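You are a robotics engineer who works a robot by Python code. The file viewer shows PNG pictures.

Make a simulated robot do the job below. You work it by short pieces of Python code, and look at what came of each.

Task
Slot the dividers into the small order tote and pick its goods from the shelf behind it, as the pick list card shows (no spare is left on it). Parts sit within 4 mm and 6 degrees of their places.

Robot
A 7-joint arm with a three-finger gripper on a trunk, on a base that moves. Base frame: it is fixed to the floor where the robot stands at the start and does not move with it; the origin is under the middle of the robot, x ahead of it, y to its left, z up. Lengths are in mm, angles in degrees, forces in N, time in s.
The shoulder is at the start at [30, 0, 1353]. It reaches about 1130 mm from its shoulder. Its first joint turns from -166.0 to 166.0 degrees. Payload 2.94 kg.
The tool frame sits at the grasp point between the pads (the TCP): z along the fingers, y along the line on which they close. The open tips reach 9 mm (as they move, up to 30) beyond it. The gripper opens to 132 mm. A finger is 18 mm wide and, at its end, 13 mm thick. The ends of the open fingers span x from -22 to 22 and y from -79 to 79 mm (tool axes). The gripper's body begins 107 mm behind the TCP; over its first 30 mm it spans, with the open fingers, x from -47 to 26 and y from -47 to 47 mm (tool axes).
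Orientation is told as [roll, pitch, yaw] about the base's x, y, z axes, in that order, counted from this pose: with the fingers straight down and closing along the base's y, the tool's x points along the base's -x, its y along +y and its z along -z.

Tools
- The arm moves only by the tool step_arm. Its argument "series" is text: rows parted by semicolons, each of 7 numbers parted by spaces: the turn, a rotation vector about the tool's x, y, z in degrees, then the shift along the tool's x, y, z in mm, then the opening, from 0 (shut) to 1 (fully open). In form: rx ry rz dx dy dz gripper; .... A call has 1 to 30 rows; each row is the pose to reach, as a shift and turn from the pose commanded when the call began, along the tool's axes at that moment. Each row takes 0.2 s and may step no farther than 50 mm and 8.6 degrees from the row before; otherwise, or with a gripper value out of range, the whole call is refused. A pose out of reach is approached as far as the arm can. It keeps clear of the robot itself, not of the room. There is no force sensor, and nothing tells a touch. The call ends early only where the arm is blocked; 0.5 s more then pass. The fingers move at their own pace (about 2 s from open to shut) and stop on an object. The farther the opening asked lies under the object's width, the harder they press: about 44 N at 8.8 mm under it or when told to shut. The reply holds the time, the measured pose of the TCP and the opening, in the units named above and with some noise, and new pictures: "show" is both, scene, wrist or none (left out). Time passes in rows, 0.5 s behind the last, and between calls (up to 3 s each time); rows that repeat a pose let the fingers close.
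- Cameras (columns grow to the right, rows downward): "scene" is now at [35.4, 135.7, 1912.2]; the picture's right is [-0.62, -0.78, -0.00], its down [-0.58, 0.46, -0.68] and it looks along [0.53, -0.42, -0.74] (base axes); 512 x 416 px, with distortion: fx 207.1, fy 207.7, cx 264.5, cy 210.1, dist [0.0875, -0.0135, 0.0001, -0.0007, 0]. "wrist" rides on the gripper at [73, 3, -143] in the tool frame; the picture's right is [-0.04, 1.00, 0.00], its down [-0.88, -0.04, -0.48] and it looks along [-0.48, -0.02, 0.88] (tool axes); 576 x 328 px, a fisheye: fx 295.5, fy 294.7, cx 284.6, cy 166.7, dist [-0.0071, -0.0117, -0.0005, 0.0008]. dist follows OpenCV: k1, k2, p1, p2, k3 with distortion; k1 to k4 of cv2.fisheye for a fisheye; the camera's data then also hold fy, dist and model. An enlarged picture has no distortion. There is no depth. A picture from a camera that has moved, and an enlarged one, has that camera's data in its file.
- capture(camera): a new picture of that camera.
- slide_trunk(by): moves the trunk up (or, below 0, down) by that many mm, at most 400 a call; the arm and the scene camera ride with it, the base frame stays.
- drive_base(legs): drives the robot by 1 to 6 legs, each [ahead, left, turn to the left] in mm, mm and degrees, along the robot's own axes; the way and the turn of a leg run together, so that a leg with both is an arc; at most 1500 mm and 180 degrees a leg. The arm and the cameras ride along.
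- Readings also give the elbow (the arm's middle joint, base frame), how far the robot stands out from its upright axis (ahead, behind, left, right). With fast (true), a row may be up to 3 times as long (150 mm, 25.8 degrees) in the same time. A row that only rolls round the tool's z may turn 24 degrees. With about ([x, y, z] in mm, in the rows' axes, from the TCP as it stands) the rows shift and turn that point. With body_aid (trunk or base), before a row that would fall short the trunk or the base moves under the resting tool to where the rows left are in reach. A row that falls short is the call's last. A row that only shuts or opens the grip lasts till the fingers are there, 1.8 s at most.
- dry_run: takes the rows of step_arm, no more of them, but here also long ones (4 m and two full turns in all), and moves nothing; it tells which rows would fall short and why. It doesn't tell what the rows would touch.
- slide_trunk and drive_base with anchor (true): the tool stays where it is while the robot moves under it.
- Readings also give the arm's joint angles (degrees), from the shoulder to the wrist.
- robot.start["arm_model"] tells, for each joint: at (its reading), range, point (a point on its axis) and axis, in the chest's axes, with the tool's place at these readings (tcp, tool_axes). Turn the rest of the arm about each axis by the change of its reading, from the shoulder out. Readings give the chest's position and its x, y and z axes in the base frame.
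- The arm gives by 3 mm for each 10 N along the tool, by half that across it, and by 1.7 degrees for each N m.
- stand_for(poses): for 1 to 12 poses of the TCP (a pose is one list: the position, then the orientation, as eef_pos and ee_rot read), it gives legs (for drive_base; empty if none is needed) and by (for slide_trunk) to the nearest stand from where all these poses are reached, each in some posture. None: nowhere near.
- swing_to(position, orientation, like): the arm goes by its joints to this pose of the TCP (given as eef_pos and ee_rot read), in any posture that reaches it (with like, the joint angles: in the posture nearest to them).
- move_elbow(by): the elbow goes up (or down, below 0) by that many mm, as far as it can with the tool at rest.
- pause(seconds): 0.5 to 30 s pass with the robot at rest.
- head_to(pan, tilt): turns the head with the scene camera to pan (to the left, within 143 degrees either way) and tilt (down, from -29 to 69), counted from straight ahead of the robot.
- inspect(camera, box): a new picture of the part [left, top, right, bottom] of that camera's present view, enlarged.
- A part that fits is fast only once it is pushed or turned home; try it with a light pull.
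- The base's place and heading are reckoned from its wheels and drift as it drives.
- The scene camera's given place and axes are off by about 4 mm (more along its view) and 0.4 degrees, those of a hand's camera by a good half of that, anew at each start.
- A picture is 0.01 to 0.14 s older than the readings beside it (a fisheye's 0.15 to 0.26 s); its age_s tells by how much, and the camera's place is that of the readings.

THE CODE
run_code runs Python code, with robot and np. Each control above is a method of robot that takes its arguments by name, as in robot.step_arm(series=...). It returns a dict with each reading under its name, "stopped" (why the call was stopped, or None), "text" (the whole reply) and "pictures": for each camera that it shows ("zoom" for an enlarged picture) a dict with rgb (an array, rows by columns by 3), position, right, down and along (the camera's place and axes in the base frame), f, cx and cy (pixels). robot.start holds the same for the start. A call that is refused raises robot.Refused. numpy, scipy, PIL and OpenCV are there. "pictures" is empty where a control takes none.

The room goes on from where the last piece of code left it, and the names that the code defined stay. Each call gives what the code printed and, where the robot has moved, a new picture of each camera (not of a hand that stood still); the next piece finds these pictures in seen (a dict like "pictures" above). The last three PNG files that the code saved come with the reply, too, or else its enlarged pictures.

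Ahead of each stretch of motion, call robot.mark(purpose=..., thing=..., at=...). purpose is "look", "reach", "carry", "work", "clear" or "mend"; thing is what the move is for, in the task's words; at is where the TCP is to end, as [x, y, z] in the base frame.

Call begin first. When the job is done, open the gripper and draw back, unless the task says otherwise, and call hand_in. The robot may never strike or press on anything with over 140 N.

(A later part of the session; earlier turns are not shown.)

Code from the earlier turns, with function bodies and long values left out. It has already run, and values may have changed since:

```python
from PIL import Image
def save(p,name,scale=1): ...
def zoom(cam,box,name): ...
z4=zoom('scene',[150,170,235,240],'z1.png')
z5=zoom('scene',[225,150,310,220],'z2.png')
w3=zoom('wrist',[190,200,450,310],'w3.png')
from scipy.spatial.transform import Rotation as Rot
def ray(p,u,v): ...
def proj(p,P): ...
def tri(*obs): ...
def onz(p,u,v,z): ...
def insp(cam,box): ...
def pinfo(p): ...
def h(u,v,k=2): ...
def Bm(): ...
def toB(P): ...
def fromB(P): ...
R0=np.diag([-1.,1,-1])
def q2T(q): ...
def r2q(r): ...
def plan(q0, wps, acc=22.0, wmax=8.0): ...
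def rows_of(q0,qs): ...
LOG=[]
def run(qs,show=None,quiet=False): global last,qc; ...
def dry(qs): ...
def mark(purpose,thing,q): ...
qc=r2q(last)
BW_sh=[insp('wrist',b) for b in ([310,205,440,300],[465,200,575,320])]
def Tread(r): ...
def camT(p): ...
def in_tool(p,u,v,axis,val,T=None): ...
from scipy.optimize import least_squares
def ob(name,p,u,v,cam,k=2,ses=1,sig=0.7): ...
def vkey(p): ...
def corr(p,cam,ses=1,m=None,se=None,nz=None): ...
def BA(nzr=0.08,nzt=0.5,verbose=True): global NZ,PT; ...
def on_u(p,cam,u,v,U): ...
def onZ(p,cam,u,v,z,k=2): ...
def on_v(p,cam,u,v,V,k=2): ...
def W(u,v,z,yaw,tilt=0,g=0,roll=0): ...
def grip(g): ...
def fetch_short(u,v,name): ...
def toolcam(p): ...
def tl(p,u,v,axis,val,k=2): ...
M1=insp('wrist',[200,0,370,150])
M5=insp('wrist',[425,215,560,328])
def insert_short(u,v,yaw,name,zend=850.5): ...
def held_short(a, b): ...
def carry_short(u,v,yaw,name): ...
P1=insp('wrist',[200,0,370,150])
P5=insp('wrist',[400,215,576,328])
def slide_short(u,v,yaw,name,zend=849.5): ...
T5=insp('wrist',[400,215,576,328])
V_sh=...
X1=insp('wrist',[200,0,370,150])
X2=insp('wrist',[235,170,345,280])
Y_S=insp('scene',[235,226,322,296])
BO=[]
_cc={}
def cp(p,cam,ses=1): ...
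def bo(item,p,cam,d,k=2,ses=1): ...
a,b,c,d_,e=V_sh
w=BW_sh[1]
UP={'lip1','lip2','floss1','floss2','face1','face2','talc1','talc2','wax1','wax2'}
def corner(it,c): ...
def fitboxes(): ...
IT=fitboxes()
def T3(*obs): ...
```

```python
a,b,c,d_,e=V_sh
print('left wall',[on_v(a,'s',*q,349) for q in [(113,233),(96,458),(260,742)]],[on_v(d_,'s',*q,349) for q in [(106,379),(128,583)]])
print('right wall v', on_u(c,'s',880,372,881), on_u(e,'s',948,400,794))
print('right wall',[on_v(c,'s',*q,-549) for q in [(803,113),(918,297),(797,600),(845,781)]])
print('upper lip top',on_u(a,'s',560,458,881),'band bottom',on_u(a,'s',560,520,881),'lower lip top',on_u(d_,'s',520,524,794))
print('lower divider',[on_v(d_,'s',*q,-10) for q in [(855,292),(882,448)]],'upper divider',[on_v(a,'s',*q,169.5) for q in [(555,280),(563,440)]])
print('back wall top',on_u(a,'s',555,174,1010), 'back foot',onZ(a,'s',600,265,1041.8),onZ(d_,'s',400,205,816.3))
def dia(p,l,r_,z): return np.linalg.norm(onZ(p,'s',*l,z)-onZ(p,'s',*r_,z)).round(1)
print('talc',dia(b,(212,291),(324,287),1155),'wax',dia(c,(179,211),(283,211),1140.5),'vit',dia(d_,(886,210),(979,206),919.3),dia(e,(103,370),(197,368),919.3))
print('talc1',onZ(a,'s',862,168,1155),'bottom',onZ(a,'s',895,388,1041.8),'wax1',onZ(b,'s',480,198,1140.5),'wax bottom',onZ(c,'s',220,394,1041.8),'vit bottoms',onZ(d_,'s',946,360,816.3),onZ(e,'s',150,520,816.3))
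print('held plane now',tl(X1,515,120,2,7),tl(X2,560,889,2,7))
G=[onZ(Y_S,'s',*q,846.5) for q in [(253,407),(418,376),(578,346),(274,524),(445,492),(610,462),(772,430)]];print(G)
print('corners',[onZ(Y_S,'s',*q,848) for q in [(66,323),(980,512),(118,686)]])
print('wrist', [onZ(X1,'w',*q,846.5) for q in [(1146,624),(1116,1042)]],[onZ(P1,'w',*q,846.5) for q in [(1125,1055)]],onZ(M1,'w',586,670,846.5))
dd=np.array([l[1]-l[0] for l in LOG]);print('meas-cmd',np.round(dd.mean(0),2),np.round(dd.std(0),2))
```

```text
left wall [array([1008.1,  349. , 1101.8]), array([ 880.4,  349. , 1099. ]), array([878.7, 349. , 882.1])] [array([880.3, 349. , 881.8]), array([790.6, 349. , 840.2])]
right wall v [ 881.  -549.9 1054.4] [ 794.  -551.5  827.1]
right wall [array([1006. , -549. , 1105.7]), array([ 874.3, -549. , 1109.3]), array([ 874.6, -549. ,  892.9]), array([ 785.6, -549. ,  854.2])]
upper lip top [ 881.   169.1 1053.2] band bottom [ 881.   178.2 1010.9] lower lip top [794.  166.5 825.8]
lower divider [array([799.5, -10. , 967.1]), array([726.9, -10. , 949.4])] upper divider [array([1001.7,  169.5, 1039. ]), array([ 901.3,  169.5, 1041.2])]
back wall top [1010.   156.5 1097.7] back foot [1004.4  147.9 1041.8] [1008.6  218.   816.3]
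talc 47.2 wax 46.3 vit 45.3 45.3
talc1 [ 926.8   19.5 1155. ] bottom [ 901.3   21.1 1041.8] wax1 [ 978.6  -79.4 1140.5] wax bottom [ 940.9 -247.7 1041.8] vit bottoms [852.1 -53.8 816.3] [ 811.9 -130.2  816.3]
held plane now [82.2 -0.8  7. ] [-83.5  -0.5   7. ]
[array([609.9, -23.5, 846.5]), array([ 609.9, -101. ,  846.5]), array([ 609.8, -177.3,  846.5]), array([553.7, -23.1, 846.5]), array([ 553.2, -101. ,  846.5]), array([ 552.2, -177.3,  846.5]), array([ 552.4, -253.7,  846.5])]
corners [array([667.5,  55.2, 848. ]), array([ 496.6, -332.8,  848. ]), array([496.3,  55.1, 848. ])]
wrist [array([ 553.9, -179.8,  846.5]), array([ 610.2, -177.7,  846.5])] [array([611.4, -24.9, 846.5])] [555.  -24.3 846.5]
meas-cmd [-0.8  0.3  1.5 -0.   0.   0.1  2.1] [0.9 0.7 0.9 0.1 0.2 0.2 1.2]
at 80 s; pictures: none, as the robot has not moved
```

```python
IT['talc1']=np.array([925.5,19.3,0,47,47,113.5,1041.8]);IT['talc2']=np.array([941.6,-486.9,0,47,47,113.5,1041.8])
IT['wax2']=np.array([960,-250.5,0,46,46,98.7,1041.8]);IT['wax1']=np.array([978.6,-79.4,0,46,46,98.7,1041.8])
IT['vit1']=np.array([874,-56.9,0,45,45,103,816.3]);IT['vit2']=np.array([833.5,-134.9,0,45,45,103,816.3])
CAN=('talc','wax','vit')
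TC=np.array([582.7,-138.7]);FLOOR=786.5;OFF=np.array([-0.8,0.3,1.5])
def cell(n):
    return np.array([TC[0]+{'B':56.6,'M':0,'F':-56.6}[n[0]],TC[1]+(3-int(n[1]))*76.7,FLOOR])
def RB(q): return Rot.from_euler('xyz',[q[5],-q[4],q[3]],degrees=True).as_matrix()@R0
def boxpts(lo,hi,st=4.):
    ax=[np.linspace(lo[i],hi[i],max(2,int(np.ceil((hi[i]-lo[i])/st))+1)) for i in range(3)]
    G=np.stack(np.meshgrid(*ax,indexing='ij'),-1).reshape(-1,3)
    m=np.zeros(len(G),bool)
    for i in range(3): m|=np.isclose(G[:,i],lo[i])|np.isclose(G[:,i],hi[i])
    return G[m]
def tipz(g): return 30.5-(54.5-np.sqrt(54.5**2-((g-46)/2)**2))
_an=np.linspace(0,2*np.pi,20,endpoint=False)
BODY=np.vstack([boxpts([-47,-47,-160],[26,47,-107],8),np.array([[52*np.cos(t),52*np.sin(t),z] for t in _an for z in np.arange(-300,-159,20)]),boxpts([55,-15,-178],[100,21,-128],8)])
def hand(g):
    tz=tipz(g);P=[]
    for s_,(x0,x1) in ((-1,(-9,9)),(1,(-22,-4)),(1,(4,22))):
        F=[boxpts([x0,g/2,tz-78],[x1,g/2+13,tz],4.5)]
        for k in (26,52.5,78.5): F.append(np.array([[x,g/2+12.5+8*np.cos(t),tz-k+8*np.sin(t)] for t in _an for x in (x0-1,(x0+x1)/2,x1+1)]))
        F.append(np.array([[x,(g/2+12.5)*(1-t)+35.5*t+dy,(tz-78.5)*(1-t)-103*t] for t in np.linspace(0,1,8) for dy in (-11,10) for x in (x0,x1)]))
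        F=np.vstack(F);F[:,1]*=s_;P.append(F)
    return np.vstack(P+[BODY])
def sd_box(P,c,half,yaw=0):
    a=np.radians(yaw);D=P-c;D=np.c_[D[:,0]*np.cos(a)+D[:,1]*np.sin(a),-D[:,0]*np.sin(a)+D[:,1]*np.cos(a),D[:,2]]
    q=np.abs(D)-half;return np.linalg.norm(np.maximum(q,0),axis=1)+np.minimum(q.max(1),0)
def sd_item(P,n,it):
    c=np.array([it[0],it[1],it[6]+it[5]/2])
    if n.startswith(CAN):
        q=np.c_[np.linalg.norm(P[:,:2]-c[:2],axis=1)-it[3]/2,np.abs(P[:,2]-c[2])-it[5]/2];return np.linalg.norm(np.maximum(q,0),axis=1)+np.minimum(q.max(1),0)
    return sd_box(P,c,np.array([it[4],it[3],it[5]])/2,it[2])
def itempts(n,it):
    if n.startswith(CAN): P=np.array([[it[3]/2*np.cos(t),it[3]/2*np.sin(t),z] for t in np.linspace(0,2*np.pi,32) for z in np.linspace(0,it[5],14)])
    else: P=boxpts([-it[4]/2,-it[3]/2,0],[it[4]/2,it[3]/2,it[5]],5)
    return P@Rot.from_euler('z',it[2],degrees=True).as_matrix().T+np.array([it[0],it[1],it[6]])
FIX={'upper':([881,-550,1010],[1015,349,1040]),'ulip':([881,-550,1010],[885,349,1054]),'back':([1005,-550,780],[1020,349,1102]),'wallL':([880,349,780],[1015,362,1102]),'wallR':([878,-563,780],[1015,-550,1105]),
 'wallLl':([791,349,780],[835,362,862]),'wallLm':([835,349,780],[880,362,883]),'wallRl':([788,-563,780],[880,-550,888]),'llip':([793,-550,780],[797,349,827]),'card':([690,-900,780],[850,-570,1020])}
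for v in (169.5,-10,-190,-370):
    FIX['lb%d'%v]=([800,v-1.5,780],[905,v+1.5,842]);FIX['ub%d'%v]=([890,v-1.5,1030],[1005,v+1.5,1067])
for du,zt in ((-85,848.5),(-28.3,846.5),(28.3,846.5),(85,848.5)): FIX['tu%d'%du]=([TC[0]+du-1.5,TC[1]-193,780],[TC[0]+du+1.5,TC[1]+193,zt])
for dv in (-192,-115,-38.3,38.3,115,192): FIX['tv%d'%dv]=([TC[0]-86,TC[1]+dv-1.5,780],[TC[0]+86,TC[1]+dv+1.5,848.5 if abs(dv)>150 else 846.5])
def clear(qs,items,skip=None,held=None,sub=3,thr=12,q0=None,fmt=True):
    qs=np.array(([q0] if q0 is not None else [])+list(qs));out={}
    T=np.linspace(0,len(qs)-1,(len(qs)-1)*sub+1)
    for t in T:
        q=np.array([np.interp(t,np.arange(len(qs)),qs[:,k]) for k in range(7)]);R=RB(q);p=q[:3]+OFF
        sets=[('hand',hand(held[1] if held else q[6])@R.T+p)]
        if held: sets.append(('pack',held[0]@R.T+p))
        for sn,P in sets:
            lo,hi=P.min(0)-thr,P.max(0)+thr
            for n,(a,b) in FIX.items():
                if sn=='pack' and n=='upper': a=[881,-550,1010];b=[1015,349,1020]
                if (np.array(b)<lo).any() or (np.array(a)>hi).any(): continue
                d=sd_box(P,(np.array(a)+b)/2,(np.array(b)-np.array(a))/2).min()
                if d<out.get((sn,n),(thr,))[0]: out[(sn,n)]=(d,t)
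            for n,it in items.items():
                if n==skip and (held or sn=='pack'): continue
                if (it[:2]+45<lo[:2]).any() or (it[:2]-45>hi[:2]).any(): continue
                d=sd_item(P,n,it).min()
                if d<out.get((sn,n),(thr,))[0]: out[(sn,n)]=(d,t)
    return ' '.join('%s-%s:%.1f@%.0f'%(k[0][0],k[1],*v) for k,v in sorted(out.items(),key=lambda kv:kv[1][0]))
# name, cell, grasp yaw relative to the pack, tilt, overlap, place yaw, place offset (du,dv)
JOBS=[('lip1','B5',0,28,22,0,(0,-1.5)),('sun1','B4',0,25,19,0,(0,0.5)),('talc1','B2',0,8,24,0,(0,-1)),('sun2','B1',0,25,20,0,(0,0.5)),
 ('wax2','M5',0,15,22,0,(0,-1)),('ear2','M4',0,20,19,0,(0,0)),('vit1','M2',0,28,22,0,(0,-1)),('soap1','M1',0,25,19,0,(0,1)),
 ('floss1','M3',0,15,22,90,(0,0)),('face2','B3',90,0,17,90,(0.5,0)),('vit2','F5',0,15,22,0,(0,-1)),('cough2','F4',0,14,17,0,(0,0.5)),
 ('ear1','F2',0,28,19,0,(0,-2)),('cough1','F1',0,12,14.5,0,(0,2)),('lip2','F3',90,24,18,90,(-1,0))]
def gwidth(job,it): return it[3] if job[2]==0 else it[4]
def gpose(job,it):
    n,cl,ry,tilt,ov=job[:5];yaw=it[2]+ry;q=W(0,0,0,yaw,tilt);R=RB(q)
    f=np.array([np.cos(np.radians(yaw)),np.sin(np.radians(yaw)),0])
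    tip=np.array([it[0],it[1],it[6]+it[5]-ov])+f*ov/2*np.tan(np.radians(tilt))
    q[:3]=tip-R[:,2]*tipz(gwidth(job,it))-OFF;return q
def ppose(job,it,qg,ctool=None):
    R=RB(qg);c=R.T@(np.array([it[0],it[1],it[6]])-qg[:3]-OFF) if ctool is None else ctool
    q=W(0,0,0,job[5],job[3]);q[:3]=cell(job[1])+np.array([*job[6],0])-RB(q)@c-OFF;return q
def wg(q,g=None,d=(0,0,0),back=0):
    q=np.array(q,float);q[:3]+=np.array(d,float)-RB(q)[:,2]*back
    if g is not None:q[6]=g
    return q
def reach_wps(q0,job,it,qg,go,zsafe):
    pre=wg(qg,go,back=48);up=wg(q0,d=(0,0,max(zsafe-q0[2],35)))
    wps=[(wg(q0,d=(0,0,28)),22,0)]
    if job[0] in UP:
        mid=wg(pre,go);mid[0]=min(pre[0]-40,800);mid[1]=0.25*q0[1]+0.75*pre[1];mid[2]=pre[2]+8
        wps+=[(up,40,25),(mid,46,70),(wg(pre,d=(0,0,4)),40,16)]
    else:
        mid=wg(pre,go,back=14);mid[2]=max(mid[2],zsafe)
        wps+=[(up,40,22),(mid,46,22),(pre,30,0)]
    return wps+[(wg(qg,go),18)]
def carry_wps(job,it,qg,qp,ztop,gc):
    qg=wg(qg,gc);qp=wg(qp,gc);zt=qp[2]+ztop+16-FLOOR   # TCP height with the pack's foot 16 above ztop
    over=wg(qp,d=(0,0,zt-qp[2]+12))
    if job[0] in UP:
        l=wg(qg,d=(0,0,42));out=wg(l);out[0]-=it[0]-820;out[1]=0.88*qg[1]+0.12*qp[1];out[3]=0.9*qg[3]+0.1*qp[3]
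        over[2]+=25
        wps=[(l,25,14),(out,46,40),(over,46,38)]
    else:
        l=wg(qg,d=(0,0,36));out=wg(l);out[0]-=max(it[0]-745,0);out[2]=max(zt+12,l[2]+10);out[1]=0.95*qg[1]+0.05*qp[1]
        wps=[(l,25,12),(out,46,36),(over,46,22)]
    return wps+[(wg(qp,d=(0,0,73)),24)]
def placed(job,it,dpos=(0,0)):
    o=it.copy();o[:2]=cell(job[1])[:2]+np.array(job[6])+dpos;o[6]=FLOOR;o[2]=job[5]-job[2];return o
def ztop_of(items): return max([848.5]+[v[5]+v[6] for v in items.values() if v[0]<700])
items={k:v.copy() for k,v in IT.items()};q=wg(qc,24);POSES=[]
for job in JOBS:
    n=job[0];it=items[n];w=gwidth(job,it);qg=gpose(job,it);qp=ppose(job,it,qg);zt=ztop_of(items)
    A=plan(q,reach_wps(q,job,it,qg,w+13,zt+62));hp=(itempts(n,it)-qg[:3]-OFF)@RB(qg)
    B=plan(wg(qg,w-5),carry_wps(job,it,qg,qp,zt,w-5));C=plan(B[-1],[(wg(qp,w-5),18)])
    print(n,job[1],'grasp',qg[:5],'place',qp[:5],len(A),len(B),len(C))
    print('   reach',clear(A,items,q0=q,sub=2));print('   carry',clear(B,items,n,(hp,w),q0=wg(qg,w),sub=2));print('   down ',clear(C,items,n,(hp,w),sub=1))
    items[n]=placed(job,it);q=wg(qp,w+5);print('   open ',clear([q,q],items,sub=1));POSES+=[qg,qp]
```

```text
lip1 B5 grasp [ 909.1  302.  1153.1   -1.8   28. ] place [ 631.8 -293.9  897.8    0.    28. ] 22 19 5
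   reach h-tu-28:1.4@0 h-tu28:6.1@0 h-lip1:6.5@22 h-tv-115:9.7@0
   carry 
   down  p-tv-192:6.3@0 p-tu28:8.2@1 p-tu85:8.3@0 p-tv-115:9.1@1
   open  h-lip1:2.5@0
sun1 B4 grasp [845.9 124.5 945.3  -7.5  25. ] place [ 631.8 -215.2  915.6    0.    25. ] 17 15 5
   reach h-lip1:2.5@0 h-sun2:5.3@17 h-cough2:6.0@17 h-sun1:6.5@16
   carry h-sun2:10.3@0
   down  h-lip1:6.5@4 p-tu28:6.5@1 p-tv-38:6.6@1 p-tu85:6.6@0 p-tv-115:7.5@1
   open  h-sun1:2.5@0 h-lip1:4.0@0
talc1 B2 grasp [ 923.7   19.  1160.     0.     8. ] place [637.5 -63.3 904.7   0.    8. ] 16 14 5
   reach h-face1:-2.4@16 h-sun1:2.5@0 h-lip1:4.0@0 h-talc1:6.5@15
   carry h-face1:2.7@0 p-ub-10:4.3@0 p-tu85:11.5@14
   down  p-tu85:3.4@0 p-tu28:3.4@1
   open  h-talc1:2.5@0
sun2 B1 grasp [850.1  32.1 944.3  20.   25. ] place [632.1  14.9 914.6   0.   25. ] 11 11 5
   reach h-talc1:2.5@0 h-sun2:6.5@10
   carry p-lb-10:8.7@0
   down  p-tu28:6.5@1 p-tu85:6.6@1 p-tv192:6.8@0 p-tv115:7.6@1 h-talc1:9.6@4
   open  h-sun2:2.5@0 h-talc1:7.8@0
wax2 M5 grasp [ 955.9 -250.8 1146.5    0.    15. ] place [ 578.6 -293.4  891.2    0.    15. ] 17 16 5
   reach h-sun2:2.5@0 h-wax2:6.5@16 h-talc1:7.8@0
   carry 
   down  p-tu28:3.8@1 p-tu-28:3.9@1 h-tv-115:11.2@4
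   open  h-wax2:2.5@0 h-tv-115:11.1@0
ear2 M4 grasp [ 836.8 -324.   922.7    0.6   20. ] place [ 576.7 -215.7  892.9    0.    20. ] 12 12 5
   reach h-soap1:2.2@12 h-wax2:2.5@0 h-ear1:4.1@12 h-ear2:6.5@12 h-tv-115:11.1@0
   carry h-soap1:6.6@0 h-ear1:9.9@0
   down  h-wax2:4.8@4 p-tv-115:5.4@1 p-tv-38:5.5@1 p-tu-28:8.4@1 p-tu28:8.4@1
   open  h-ear2:2.5@0 h-wax2:2.7@0
vit1 M2 grasp [866.3 -57.2 922.7   0.   28. ] place [575.  -63.3 892.9   0.   28. ] 14 12 5
   reach h-ear2:2.5@0 h-wax2:2.7@0 h-vit1:6.5@13
   carry p-talc1:10.6@10
   down  p-tu28:4.3@1 p-tu-28:4.4@1 p-talc1:10.6@0 h-tv115:10.9@4
   open  h-vit1:2.5@0 h-tv115:10.7@0
soap1 M1 grasp [ 843.1 -412.9  925.9  -24.1   25. ] place [575.3  15.4 896.2   0.   25. ] 16 18 5
   reach h-vit1:2.5@0 h-soap1:6.5@16 h-soap2:8.1@16 h-tv115:10.7@0
   carry p-lb-370:7.9@2
   down  p-tv192:5.7@0 p-tu-28:6.4@1 p-tu28:6.4@1 h-vit1:6.6@4 p-tv115:7.5@1
   open  h-soap1:2.5@0 h-vit1:4.6@0
floss1 M3 grasp [ 943.9   98.6 1147.4    8.    15. ] place [ 583.5 -143.9  892.1   90.    15. ] 17 18 5
   reach h-soap1:2.5@0 h-vit1:4.6@0 h-floss1:6.5@16
   carry 
   down  p-tv-38:7.1@1 p-tv38:7.1@1 p-tu-28:8.4@1 p-tu28:8.4@1
   open  h-floss1:2.5@0 h-tu-28:12.0@0
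face2 B3 grasp [ 918.3 -147.1 1166.7   88.     0. ] place [ 640.6 -139.   911.5   90.     0. ] 16 14 5
   reach h-floss1:2.5@0 h-face2:6.5@15 h-tu-28:12.0@0
   carry p-ub-190:9.2@0 p-ulip:10.0@0
   down  h-floss1:4.3@4 p-tv38:5.0@1 p-tv-38:5.0@1 p-tu85:5.0@0 p-tu28:5.9@1
   open  h-floss1:1.8@0 h-face2:2.5@0
vit2 F5 grasp [ 829.4 -135.2  925.3    0.    15. ] place [ 522.  -293.4  895.5    0.    15. ] 18 14 5
   reach h-floss1:1.8@0 h-face2:2.5@0 h-vit2:6.5@18
   carry p-wax2:11.1@12 p-tu-85:11.9@14
   down  p-tu-28:4.3@1 p-tu-85:4.5@0 p-wax2:11.1@0
   open  h-vit2:2.5@0
cough2 F4 grasp [823.5 211.2 923.   -0.9  14. ] place [ 521.8 -215.2  893.3    0.    14. ] 19 18 5
   reach h-cough1:1.5@19 h-vit2:2.5@0 h-cough2:6.5@18
   carry h-cough1:6.9@0 p-lb169:9.2@2 p-llip:10.7@0
   down  h-vit2:5.3@4 p-tv-38:6.0@1 p-tv-115:6.9@1 p-tu-28:7.1@1 p-tu-85:7.2@0
   open  h-cough2:2.5@0 h-vit2:2.9@0
ear1 F2 grasp [ 870.7 -237.6  921.    -7.9   28. ] place [517.9 -64.3 891.3   0.   28. ] 14 15 5
   reach h-cough2:2.5@0 h-vit2:2.9@0 h-ear1:6.5@14
   carry h-upper:10.3@2 h-ulip:10.3@2
   down  p-tv38:3.5@1 p-tv115:7.4@1 p-tu-28:8.4@1 p-tu-85:8.5@0 h-tv115:9.6@4
   open  h-ear1:2.5@0 h-tv115:10.0@0
cough1 F1 grasp [817.3 299.6 925.8   0.9  12. ] place [522.2  16.4 896.    0.   12. ] 17 16 5
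   reach h-ear1:2.5@0 h-cough1:6.5@16 h-tv115:10.0@0
   carry p-llip:4.0@0 p-tv192:12.0@16
   down  h-ear1:1.5@4 p-tv192:4.7@0 p-tu-28:7.1@1 p-tu-85:7.2@0 p-tv115:8.5@1
   open  h-ear1:0.2@0 h-cough1:2.5@0
lip2 F3 grasp [ 946.1  202.1 1158.2   73.9   24. ] place [ 525.9 -147.3  902.9   90.    24. ] 19 19 5
   reach h-ear1:0.2@0 h-cough1:2.5@0 h-lip2:6.5@18
   carry p-ub169:5.6@2
   down  h-floss1:5.3@4 p-tu-85:7.3@0 p-tv38:7.5@1 p-tv-38:7.5@1 p-tu-28:9.2@1
   open  h-lip2:2.5@0 h-floss1:4.1@0
at 80 s; pictures: none, as the robot has not moved
```

```python
NAME=dict(lip='lip balm',sun='sun cream',talc='talc',wax='hair wax',ear='ear plugs',vit='vitamins',soap='hand soap',floss='dental floss',face='face pads',cough='cough drops')
ITEMS={k:v.copy() for k,v in IT.items()}
job=JOBS[0];it=ITEMS[job[0]];w=gwidth(job,it);qg=gpose(job,it)
q0=wg(qc,24);wps=reach_wps(q0,job,it,qg,w+13,ztop_of(ITEMS)+62)
A=plan(q0,wps[:-1])
print(dry(list(A)+[wg(qg,w+13)]))
mark('clear','fourth short divider',wg(qc,d=(0,0,40)))
run([grip(24)])
mark('reach','lip balm',qg)
r=run(A)
from PIL import ImageDraw
def overlay(p,cam,names,fn,k=2,items=None):
    items=ITEMS if items is None else items
    im=Image.fromarray(p['rgb']).resize((p['rgb'].shape[1]*k,p['rgb'].shape[0]*k),Image.LANCZOS);D=ImageDraw.Draw(im);q=corr(p,cam)
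    for n in names:
        it=items[n]
        if n.startswith(CAN): P=[[it[0]+it[3]/2*np.cos(t),it[1]+it[3]/2*np.sin(t),it[6]+z] for t in _an for z in (0,it[5])]
        else: P=[corner(it,a+b+c) for a in 'tb' for b in 'FB' for c in 'LR']
        P=fromB(np.array(P));ok=(P-q['position'])@q['along']>10
        if not ok.any(): continue
        for u,v in proj(q,P[ok]):
            U,V=(u+0.5)*k-0.5,(v+0.5)*k-0.5;D.ellipse([U-2.5,V-2.5,U+2.5,V+2.5],fill=(0,255,0))
    im.save(fn)
a1=insp('wrist',[150,20,420,290]);overlay(a1,'w',list(ITEMS),'a.png')
a2=insp('wrist',[0,40,200,300]);overlay(a2,'w',list(ITEMS),'b.png')
a3=insp('scene',[235,226,322,296]);save(a3,'c.png',2)
```

```text
every row is in reach
t 81.1 rows 1 cmd [581.21, -254.8, 848.5, 0.1, 0.0, 0.0, 24.0] 
   meas-cmd [-0.71, -0.07, 2.8, 0.15, -0.0, 0.1, -0.1] open 23.9 J [13.7, 36.1, 45.1, 91.8, 1.1, 6.7, -14.5] stop None
t 86.8 rows 20 cmd [886.56, 302.66, 1199.46, -1.76, 28.0, 0.0, 71.69] 
   meas-cmd [-0.46, -0.75, 0.84, -0.09, 0.0, 0.0, -0.09] open 71.6 J [-35.7, 42.8, 21.2, 50.5, -24.1, 45.1, 52.3] stop None
at 87 s; pictures: scene, wrist, a.png, b.png, c.png
```

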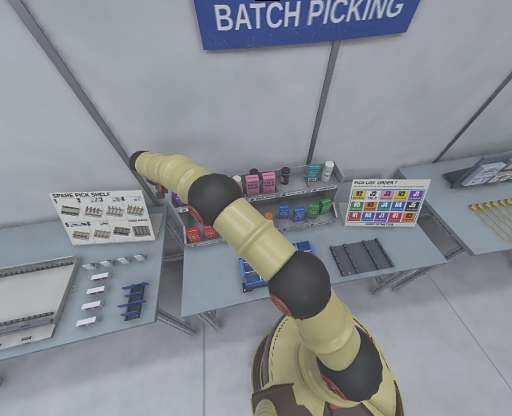

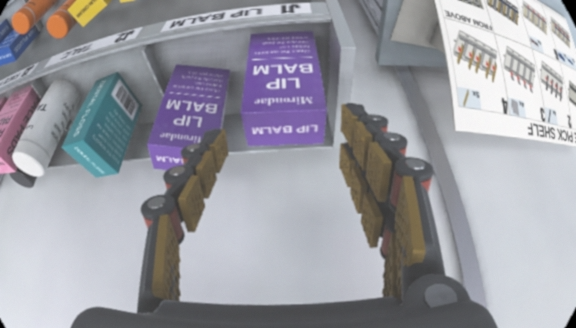

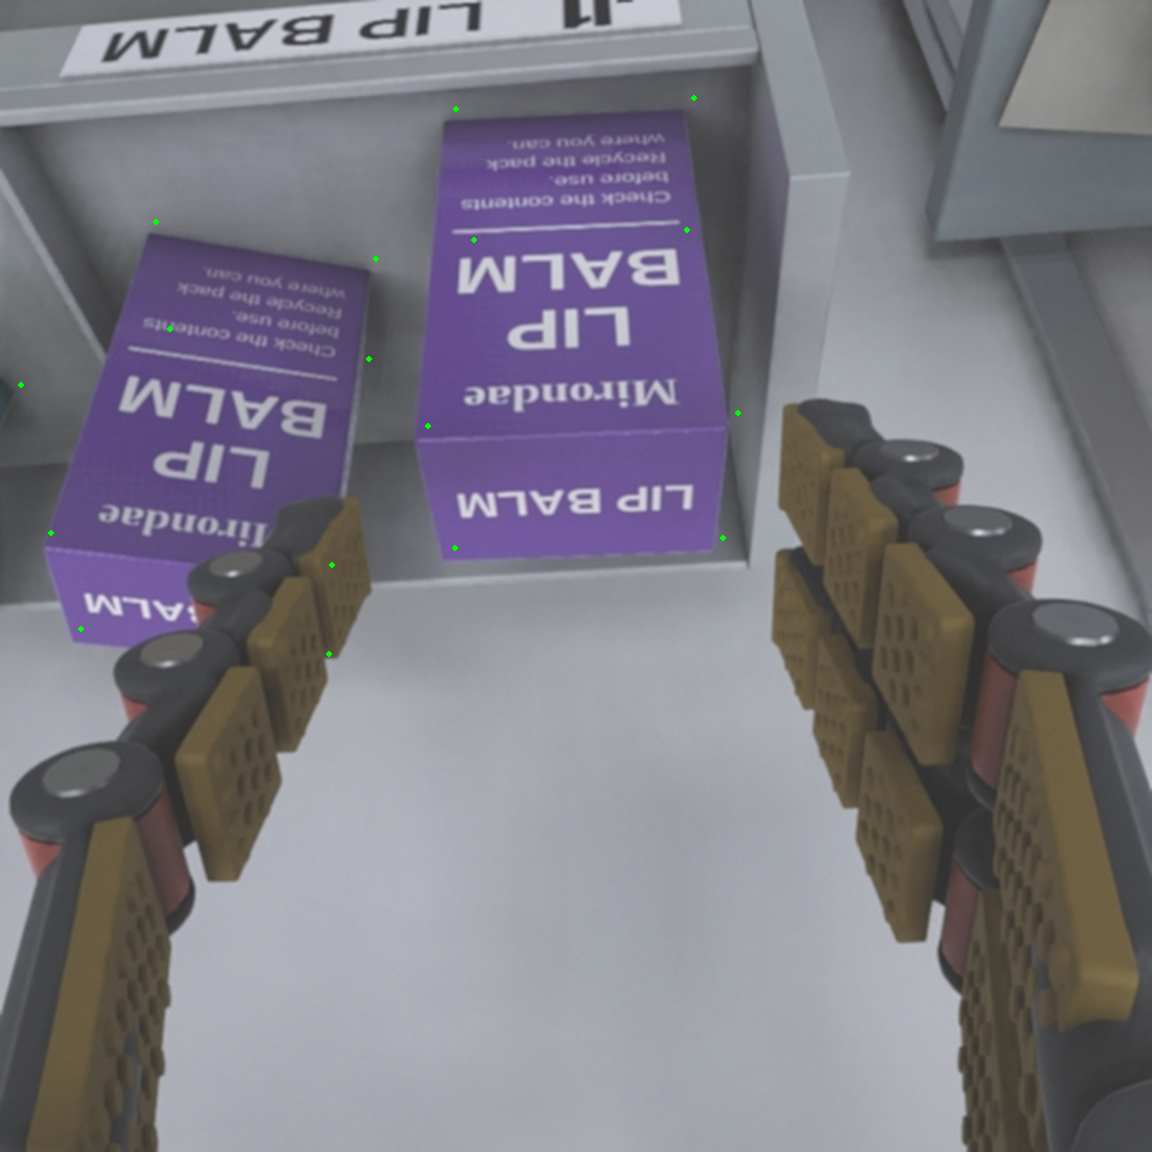

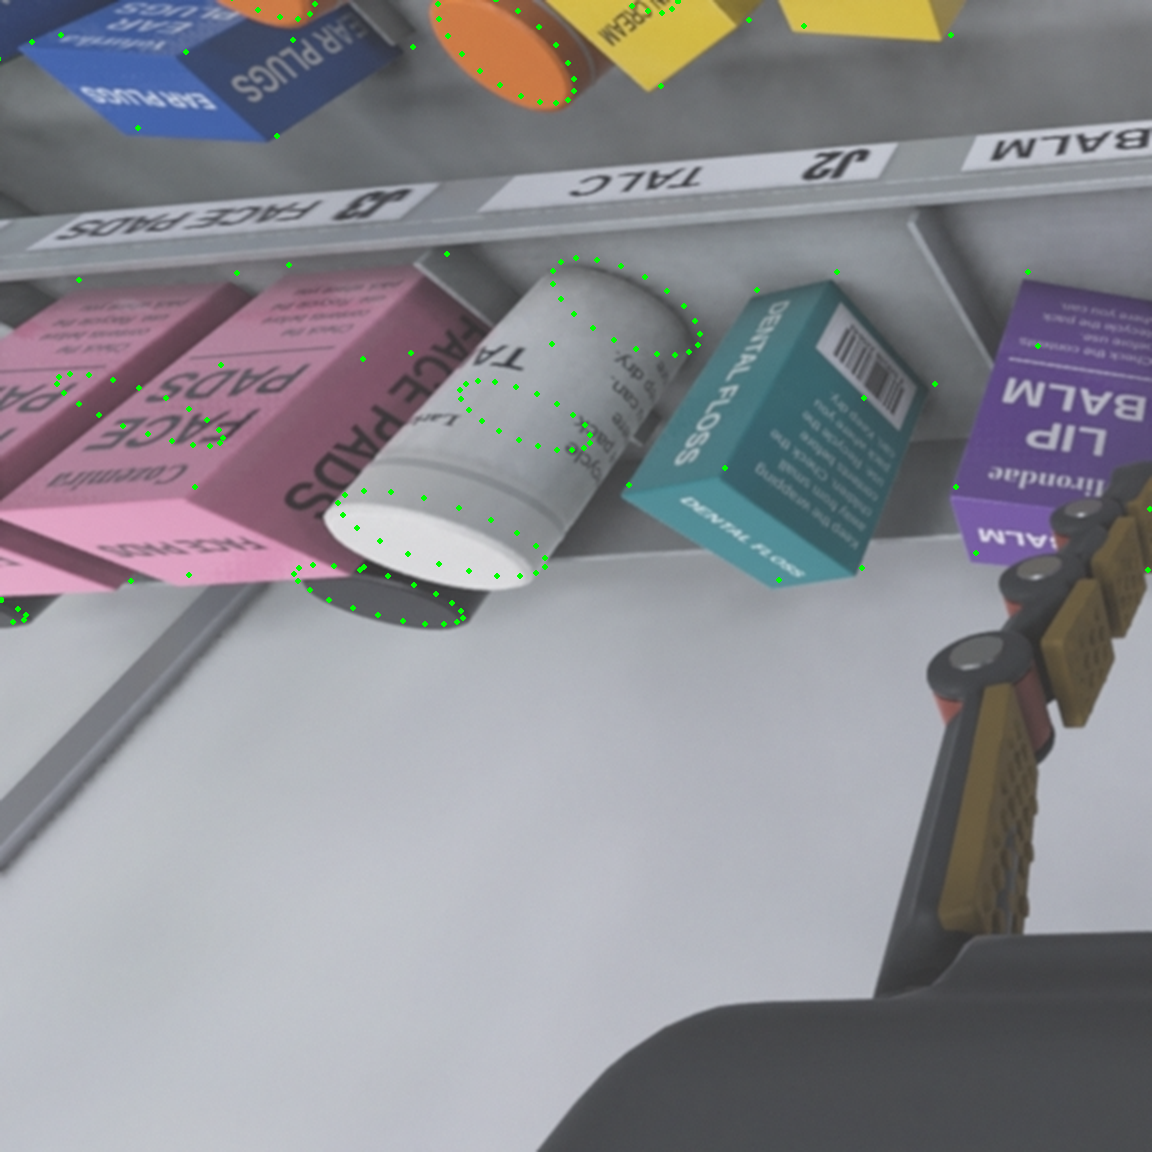

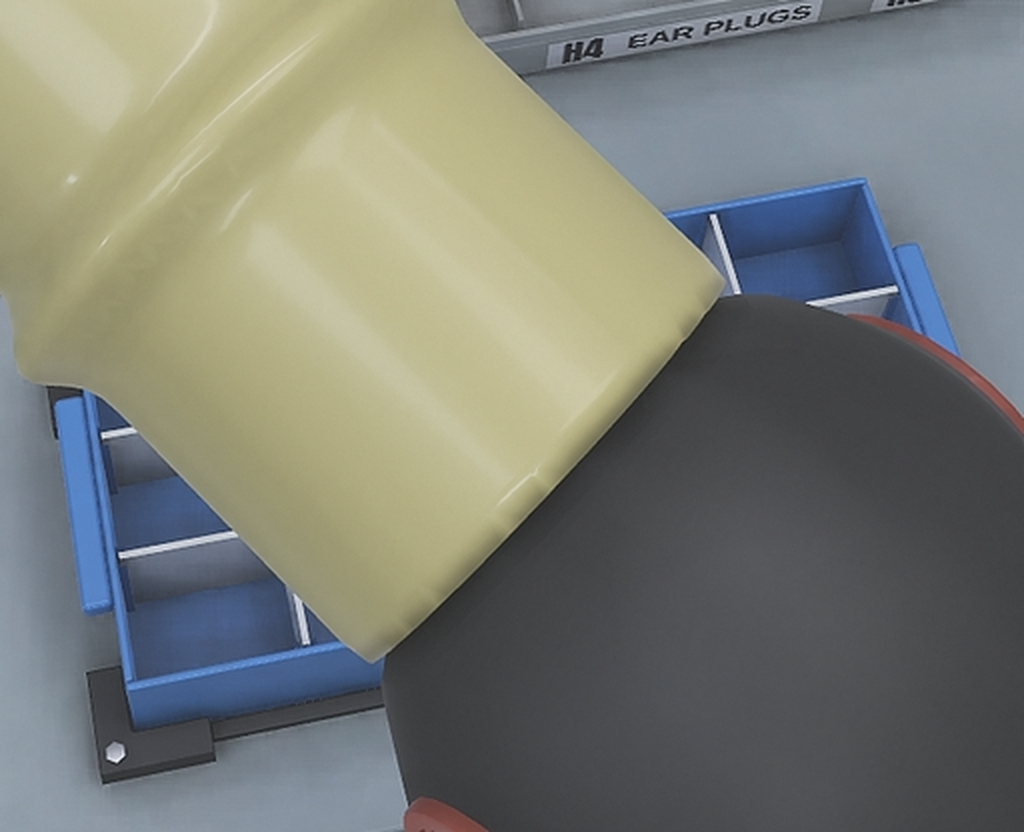

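```python
bo('lip1',a1,'w',dict(bFR=(443,122),bFL=(684,111),tFR=(417,440),tFL=(727,427),tBR=(443,559),tBL=(713,550)))
bo('lip2',a1,'w',dict(bFR=(149,235),bFL=(370,271),tFR=(45,549),tBR=(73,641)))
bo('floss1',a2,'w',dict(bFR=(753,299),bFL=(831,281),bBL=(930,391),tFR=(622,496),tFL=(720,477),tBL=(856,575),tBR=(773,588)))
bo('face1',a2,'w',dict(tFL=(188,499)))
bo('sun2',a2,'w',dict(tBL=(648,92)));bo('sun1',a2,'w',dict(tBL=(941,41)))
I2_=fitboxes()
for n,v in I2_.items(): print(n,v,'top',(v[5]+v[6]).round(1),'d',(v-IT[n])[:3])
def fit_one(it,obs,free=(0,1,2,6)):
    # obs: list of (corrected pic, corner, u, v); returns the item with the chosen parameters refitted
    def res(x):
        o=it.copy();o[list(free)]=x
        return np.concatenate([proj(p,fromB(corner(o,c)))[0]-np.array(h(u,v)) for p,c,u,v in obs])
    s=least_squares(res,it[list(free)]);o=it.copy();o[list(free)]=s.x;print('fit',o,'rms',np.sqrt(np.mean(s.fun**2)).round(2));return o
pa=corr(a1,'w');o1=[(pa,c,*uv) for c,uv in dict(bFR=(443,122),bFL=(684,111),tFR=(417,440),tFL=(727,427),tBR=(443,559),tBL=(713,550)).items()]
fit_one(I2_['lip1'],o1);fit_one(I2_['lip1'],o1,(0,1,2,3,4,5))
print('tip',tl(a1,357,500,0,9),tl(a1,785,407,0,22))
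```

```text
rms 3.42
big floss2 bFL [-6.5 -1.6]
big lip1 tFR [ 1.1 -7.1]
big lip1 tFL [ 1.7 -3.4]
big lip2 tFR [-1.  -4.8]
big face1 tFL [-0.7 -3.8]
big floss2 bFL [-3.1  1. ]
big lip2 bFR [ 0.5 -4.2]
big lip2 bFL [ 0.3 -5. ]
big lip2 tFR [-0.8 -4.5]
big lip2 tBR [ 1.2 -3.6]
big floss1 bFR [-0.5 -3.2]
big floss1 bFL [ 0.9 -3.2]
big floss1 tFR [ 0.3 -4. ]
big face1 tFL [-0.2 -4.5]
big sun2 tBL [ 50.2 -34.8]
big sun1 tBL [ 4.5 -2.6]
cough1 [821.2 299.9   0.9  60.9  39.4  96.1 816.4] top 912.4 d [-0. -0.  0.]
cough2 [827.9 211.4  -0.9  60.9  39.4  96.1 816.4] top 912.4 d [-0. -0.  0.]
ear1 [ 878.8 -238.6   -7.9   62.8   36.9   98.8  816.4] top 915.2 d [-0. -0.  0.]
ear2 [ 842.7 -323.7    0.6   62.8   36.9   98.8  816.4] top 915.2 d [-0. -0.  0.]
face1 [ 916.3  -59.    -1.    63.5   42.3  112.1 1044.4] top 1156.5 d [-1.2  0.2 -0.4]
face2 [ 915.5 -146.3   -2.    63.5   42.3  112.1 1044.4] top 1156.5 d [-2.   0.5  0. ]
floss1 [ 946.9   99.1    7.9   36.7   59.1   99.2 1044.4] top 1143.6 d [-1.  -0.4 -0.1]
floss2 [ 949.1 -407.3  -11.6   59.1   36.7   99.2 1044.4] top 1143.6 d [-2.2  1.2  0. ]
lip1 [ 916.7  300.1   -2.1   58.4   36.2  107.8 1044.4] top 1152.2 d [ 0.1 -1.9 -0.3]
lip2 [ 946.4  209.9  -15.5   58.4   36.2  107.8 1044.4] top 1152.2 d [-1.3 -0.5  0.6]
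soap1 [ 849.8 -415.9  -24.1   60.9   40.8  102.9  816.4] top 919.3 d [-0. -0. -0.]
soap2 [ 868.5 -501.3    5.4   60.9   40.8  102.9  816.4] top 919.3 d [-0.  0.  0.]
sun1 [853.2 123.5  -7.7  59.3  40.7 122.5 816.4] top 938.9 d [-0.1 -0.3 -0.2]
sun2 [856.9  34.9  19.5  59.3  40.7 122.5 816.4] top 938.9 d [ 0.1 -0.3 -0.5]
fit [ 917.   299.6   -1.8   58.4   36.2  107.8 1045.1] rms 0.66
fit [ 918.1  299.5   -1.8   59.    37.1  107.5 1044.4] rms 0.51
tip [  9.  -36.6  25.6] [22.  35.4 26. ]
at 87 s; pictures: none, as the robot has not moved
```

```python
BO[:]=[o for o in BO if not(o[0]=='sun2' and o[2] is cp(a2,'w'))]
I2_=fitboxes()
for n in I2_: ITEMS[n]=I2_[n].copy()
for n in ('talc1','talc2','wax1','wax2'):
    ITEMS[n][6]=1044.4;ITEMS[n][5]-=0.7;ITEMS[n][0]-=1.3
ITEMS['lip1'][:3]=[917.3,299.7,-1.9];ITEMS['lip1'][3:5]=[58.7,36.8]
def grasp(job,squeeze=5.5,go=None,wps=None):
    global QG
    it=ITEMS[job[0]];w=gwidth(job,it);QG=gpose(job,it);go=qc[6] if go is None else go
    qs=list(plan(qc,wps if wps is not None else [(wg(QG,go),18)]));qs.append(wg(QG,w-squeeze))
    return run(qs)
job=JOBS[0];r=grasp(job)
b1=insp('wrist',[170,0,400,230]);overlay(b1,'w',['lip1'],'a.png')
```

```text
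rms 1.35
big floss2 bFL [-6.5 -1.6]
big lip1 tFR [ 1.1 -7.1]
big lip1 tFL [ 1.7 -3.4]
big lip2 tFR [-1.  -4.8]
big face1 tFL [-0.7 -3.8]
big floss2 bFL [-3.1  1. ]
big lip2 bFR [ 0.5 -4.2]
big lip2 bFL [ 0.3 -5. ]
big lip2 tFR [-0.8 -4.5]
big lip2 tBR [ 1.2 -3.6]
big floss1 bFR [-0.5 -3.2]
big floss1 bFL [ 0.9 -3.2]
big floss1 tFR [ 0.3 -4. ]
big face1 tFL [-0.2 -4.5]
big sun1 tBL [ 4.7 -2.6]
t 89.3 rows 5 cmd [909.81, 299.68, 1155.27, -1.9, 28.0, 0.0, 53.2] 
   meas-cmd [-0.36, 0.09, 1.03, 0.15, 0.0, -0.3, 5.3] open 58.5 J [-34.7, 48.9, 20.3, 46.4, -24.4, 43.8, 51.8] stop None
at 89 s; pictures: scene, wrist, a.png
```

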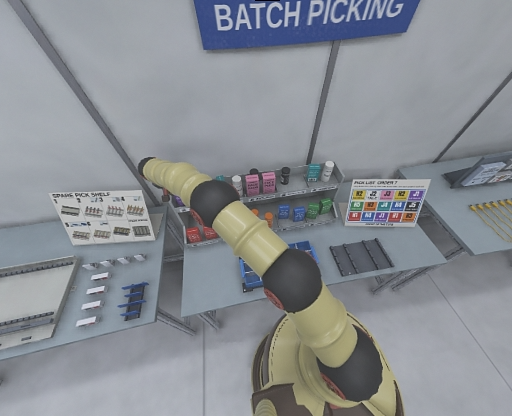

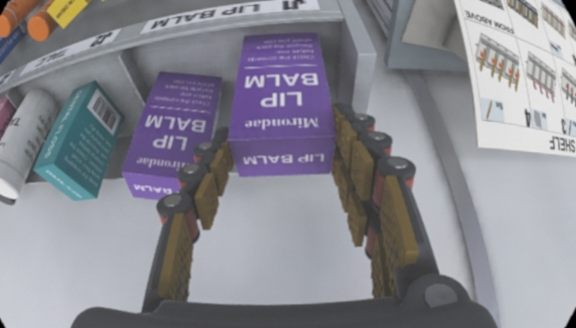

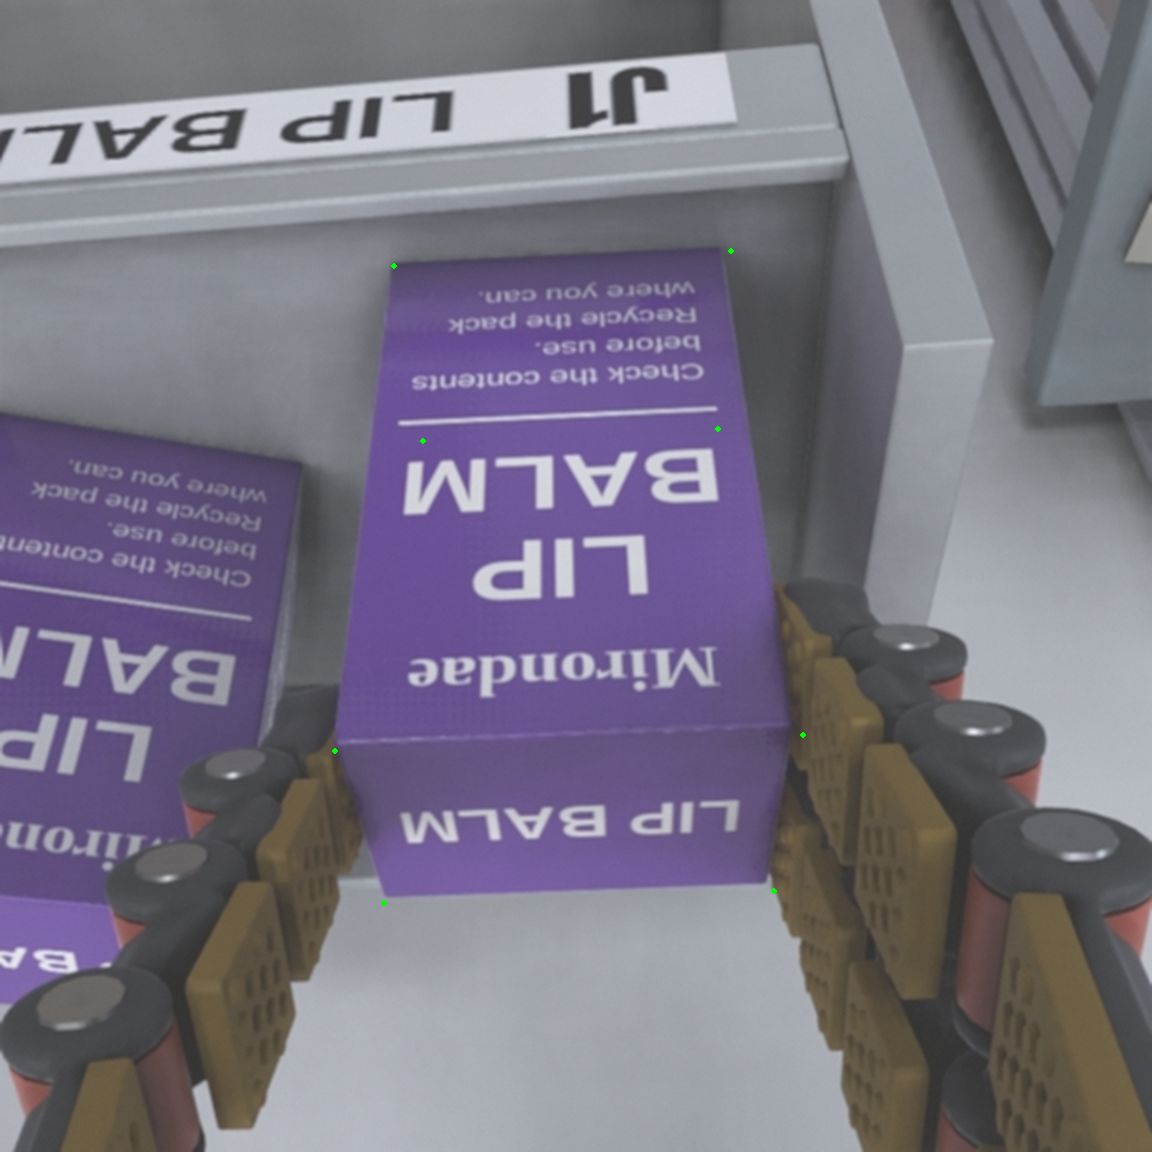

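```python
def inhand(job,p,obs,verbose=True):
    # pose of the held box in the tool frame: foot centre c and its lean/turn against the planned pose
    it=ITEMS[job[0]];R=RB(QG);Rp=R.T@Rot.from_euler('z',it[2],degrees=True).as_matrix()
    c0=R.T@(np.array([it[0],it[1],it[6]])-QG[:3]-OFF);tc=toolcam(p)
    loc=np.array([corner(np.array([0,0,0,*it[3:6],0]),c) for c in obs]);uv=np.array([h(*v) for v in obs.values()])
    def res(x):
        P=x[:3]+loc@(Rp@Rot.from_rotvec(x[3:6],degrees=True).as_matrix()).T*np.array([1,1,1])*x[6]
        return np.r_[(proj(tc,P)-uv).ravel(),x[3:6]/1.5,(x[6]-1)/0.006,(R@(x[:3]-c0))[2]/1.2]
    s=least_squares(res,np.r_[c0,0,0,0,1]);x=s.x
    print('foot shift (bench axes)',R@(x[:3]-c0),'rot',np.round(x[3:6],1),'scale',x[6].round(3),'rms',np.sqrt(np.mean(s.fun[:-5]**2)).round(2))
    return x[:3]
def carry(job,ctool=None,hover=True,verbose=True):
    global QP,HP
    n=job[0];it=ITEMS[n];w=gwidth(job,it);QP=ppose(job,it,QG,ctool);gc=qc[6]
    wps=carry_wps(job,it,QG,QP,ztop_of(ITEMS),gc)
    if not hover: wps[-1]=(wps[-1][0],24,5);wps.append((wg(QP,gc,d=(0,0,-1.2)),18))
    B=plan(qc,wps);HP=(itempts(n,it)-QG[:3]-OFF)@RB(QG)
    if ctool is not None: HP=HP+ctool-RB(QG).T@(np.array([it[0],it[1],it[6]])-QG[:3]-OFF)
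    print('clear:',clear(B,ITEMS,n,(HP,w),sub=2));t=dry(B);print(t)
    assert t.startswith('every row')
    mark('carry',NAME[n[:-1]],QP);return run(B)
def overlay_tote(p,cam,fn,k=2,extra=None):
    im=Image.fromarray(p['rgb']).resize((p['rgb'].shape[1]*k,p['rgb'].shape[0]*k),Image.LANCZOS);D=ImageDraw.Draw(im);q=corr(p,cam)
    P=fromB(np.array([[TC[0]+du,TC[1]+dv,846.5 if abs(du)<80 and abs(dv)<180 else 848] for du in (-85,-28.25,28.25,85) for dv in (-192,-115,-38.3,38.3,115,192)]))
    def dots(P,col,cam_):
        ok=(P-cam_['position'])@cam_['along']>10
        if ok.any():
            for u,v in proj(cam_,P[ok]):
                U,V=(u+0.5)*k-0.5,(v+0.5)*k-0.5;D.ellipse([U-2.5,V-2.5,U+2.5,V+2.5],fill=col)
    dots(P,(255,0,0),q)
    if extra is not None: dots(fromB(np.array(extra)),(0,255,0),q)
    im.save(fn)
ct=inhand(job,b1,dict(bFR=(392,264),bFL=(720,247),tFR=(336,742),tFL=(791,724),tBR=(386,897),tBL=(767,883)))
r=carry(job,ct)
c1_=insp('wrist',[170,0,400,230]);overlay_tote(c1_,'w','a.png')
c2_=insp('scene',[255,215,342,285]);overlay_tote(c2_,'s','b.png')
```

```text
foot shift (bench axes) [-0.2 -0.5 -1.3] rot [0.1 0.2 0.4] scale 0.993 rms 1.08
clear: 
every row is in reach
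t 94.2 rows 19 cmd [632.03, -293.38, 971.66, 0.0, 28.0, 0.0, 53.2] 
   meas-cmd [0.48, -1.22, 2.54, -0.05, -0.2, -0.4, 5.3] open 58.5 J [21.5, -8.1, 85.5, 80.1, -66.1, -10.2, 47.2] stop None
at 94 s; pictures: scene, wrist, a.png, b.png
```

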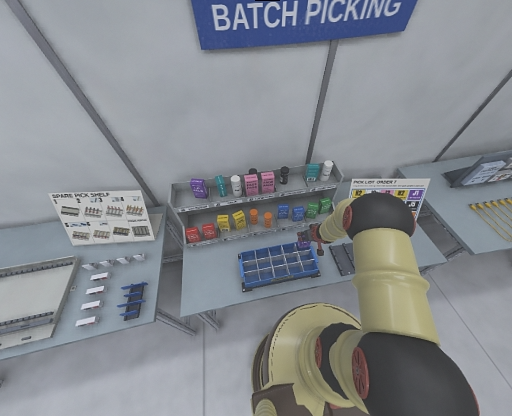

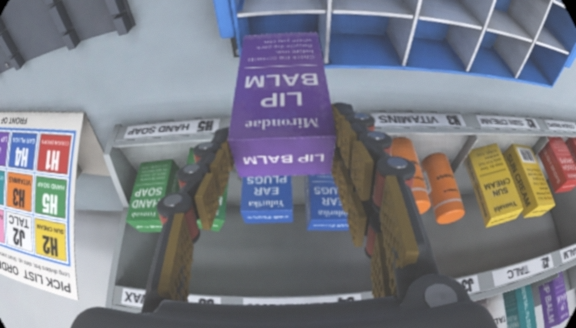

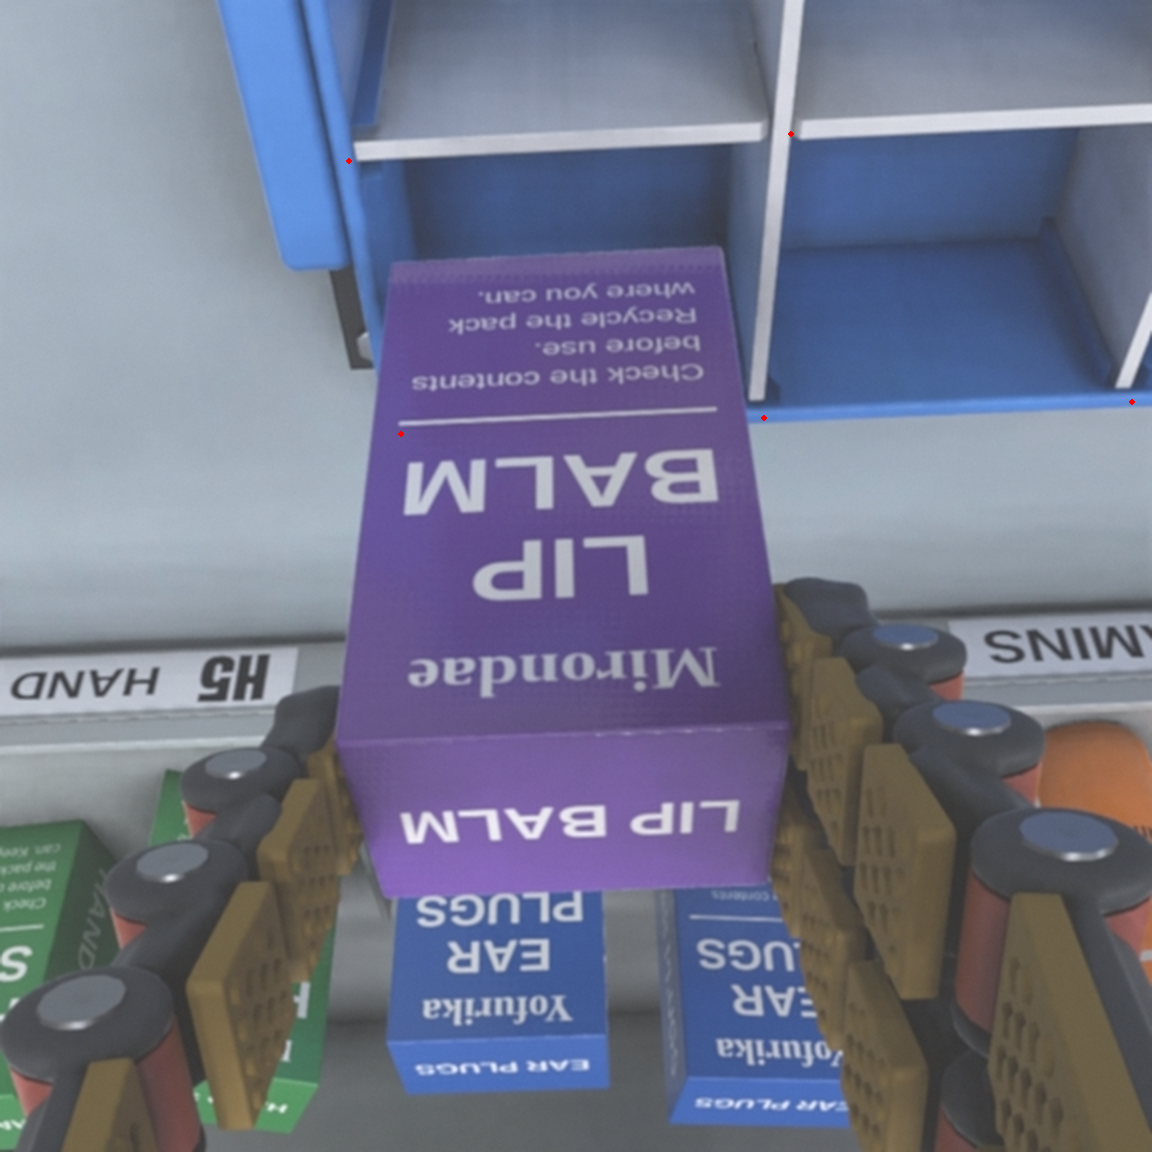

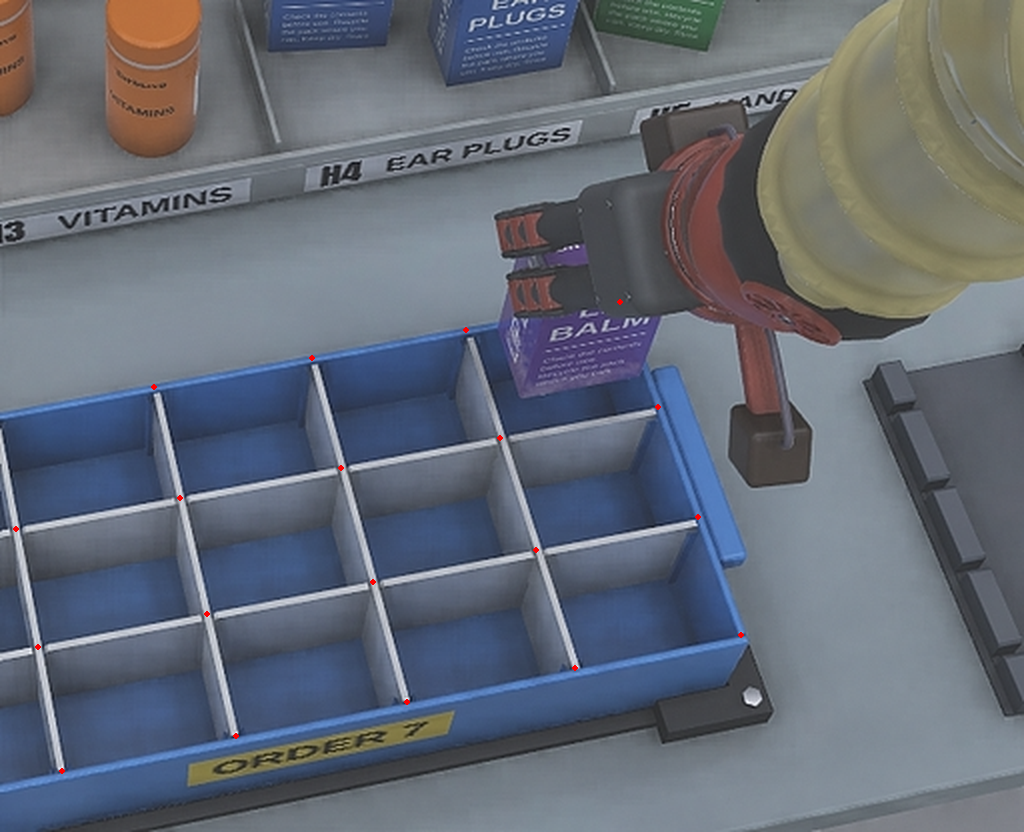

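```python
def cell_offset(job,p,obs,ctool):
    # obs: {(du,dv): pixel} of grid points; gives where the pack's foot is against its place, seen in this one picture
    q=corr(p,'w');c,Rc=camT(q);tc=toolcam(p);ct_,Rt=camT(tc)
    foot=toB(c+Rc@Rt.T@(ctool-ct_))
    G=np.array([[TC[0]+du,TC[1]+dv,846.5 if abs(du)<80 and abs(dv)<180 else 848] for du,dv in obs]);uv=np.array([h(*v) for v in obs.values()])
    s=least_squares(lambda x:np.r_[(proj(q,fromB(G+x))-uv).ravel(),x[2]/1.0],np.zeros(3))
    tgt=cell(job[1])+np.array([*job[6],0])+s.x
    print('tote shift in picture',s.x,'rms',np.sqrt(np.mean(s.fun[:-1]**2)).round(2),'foot - place',foot-tgt)
    return foot-tgt
e_=cell_offset(job,c1_,{(28.25,-115):(782,131),(85,-115):(757,411),(28.25,-192):(343,153),(85,-38.3):(1122,397)},ct)
def lower(job,err=(0,0,73),k=0.8):
    q=QP.copy();q[:2]-=k*np.array(err[:2]);q[2]=qc[2]-err[2]-1.5;q[6]=qc[6]
    m=q.copy();m[2]=qc[2]-7
    B=plan(qc,[(m,10,3),(q,20)]);print('clear:',clear(B,ITEMS,job[0],(HP,gwidth(job,ITEMS[job[0]])),sub=1));t=dry(B);assert t.startswith('every row'),t
    return run(B)
r=lower(job,e_)
d1=insp('wrist',[170,0,400,230]);overlay_tote(d1,'w','a.png')
d2=insp('scene',[255,215,342,285]);overlay_tote(d2,'s','b.png')
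```

```text
tote shift in picture [-0.1 -1.4 -1.7] rms 0.78 foot - place [ 1.3 -0.2 76.9]
clear: p-tv-192:6.4@1 p-tu28:7.4@1 p-tv-115:8.9@1 p-tu85:9.5@1 h-tv-115:11.4@4
t 95.6 rows 5 cmd [631.02, -293.22, 893.31, 0.0, 28.0, 0.0, 53.2] 
   meas-cmd [-1.36, -0.39, 7.39, -0.15, 0.3, -0.2, 5.3] open 58.5 J [21.6, 0.7, 93.5, 67.7, -47.4, -13.1, 28.0] stop None
at 96 s; pictures: scene, wrist, a.png, b.png
```

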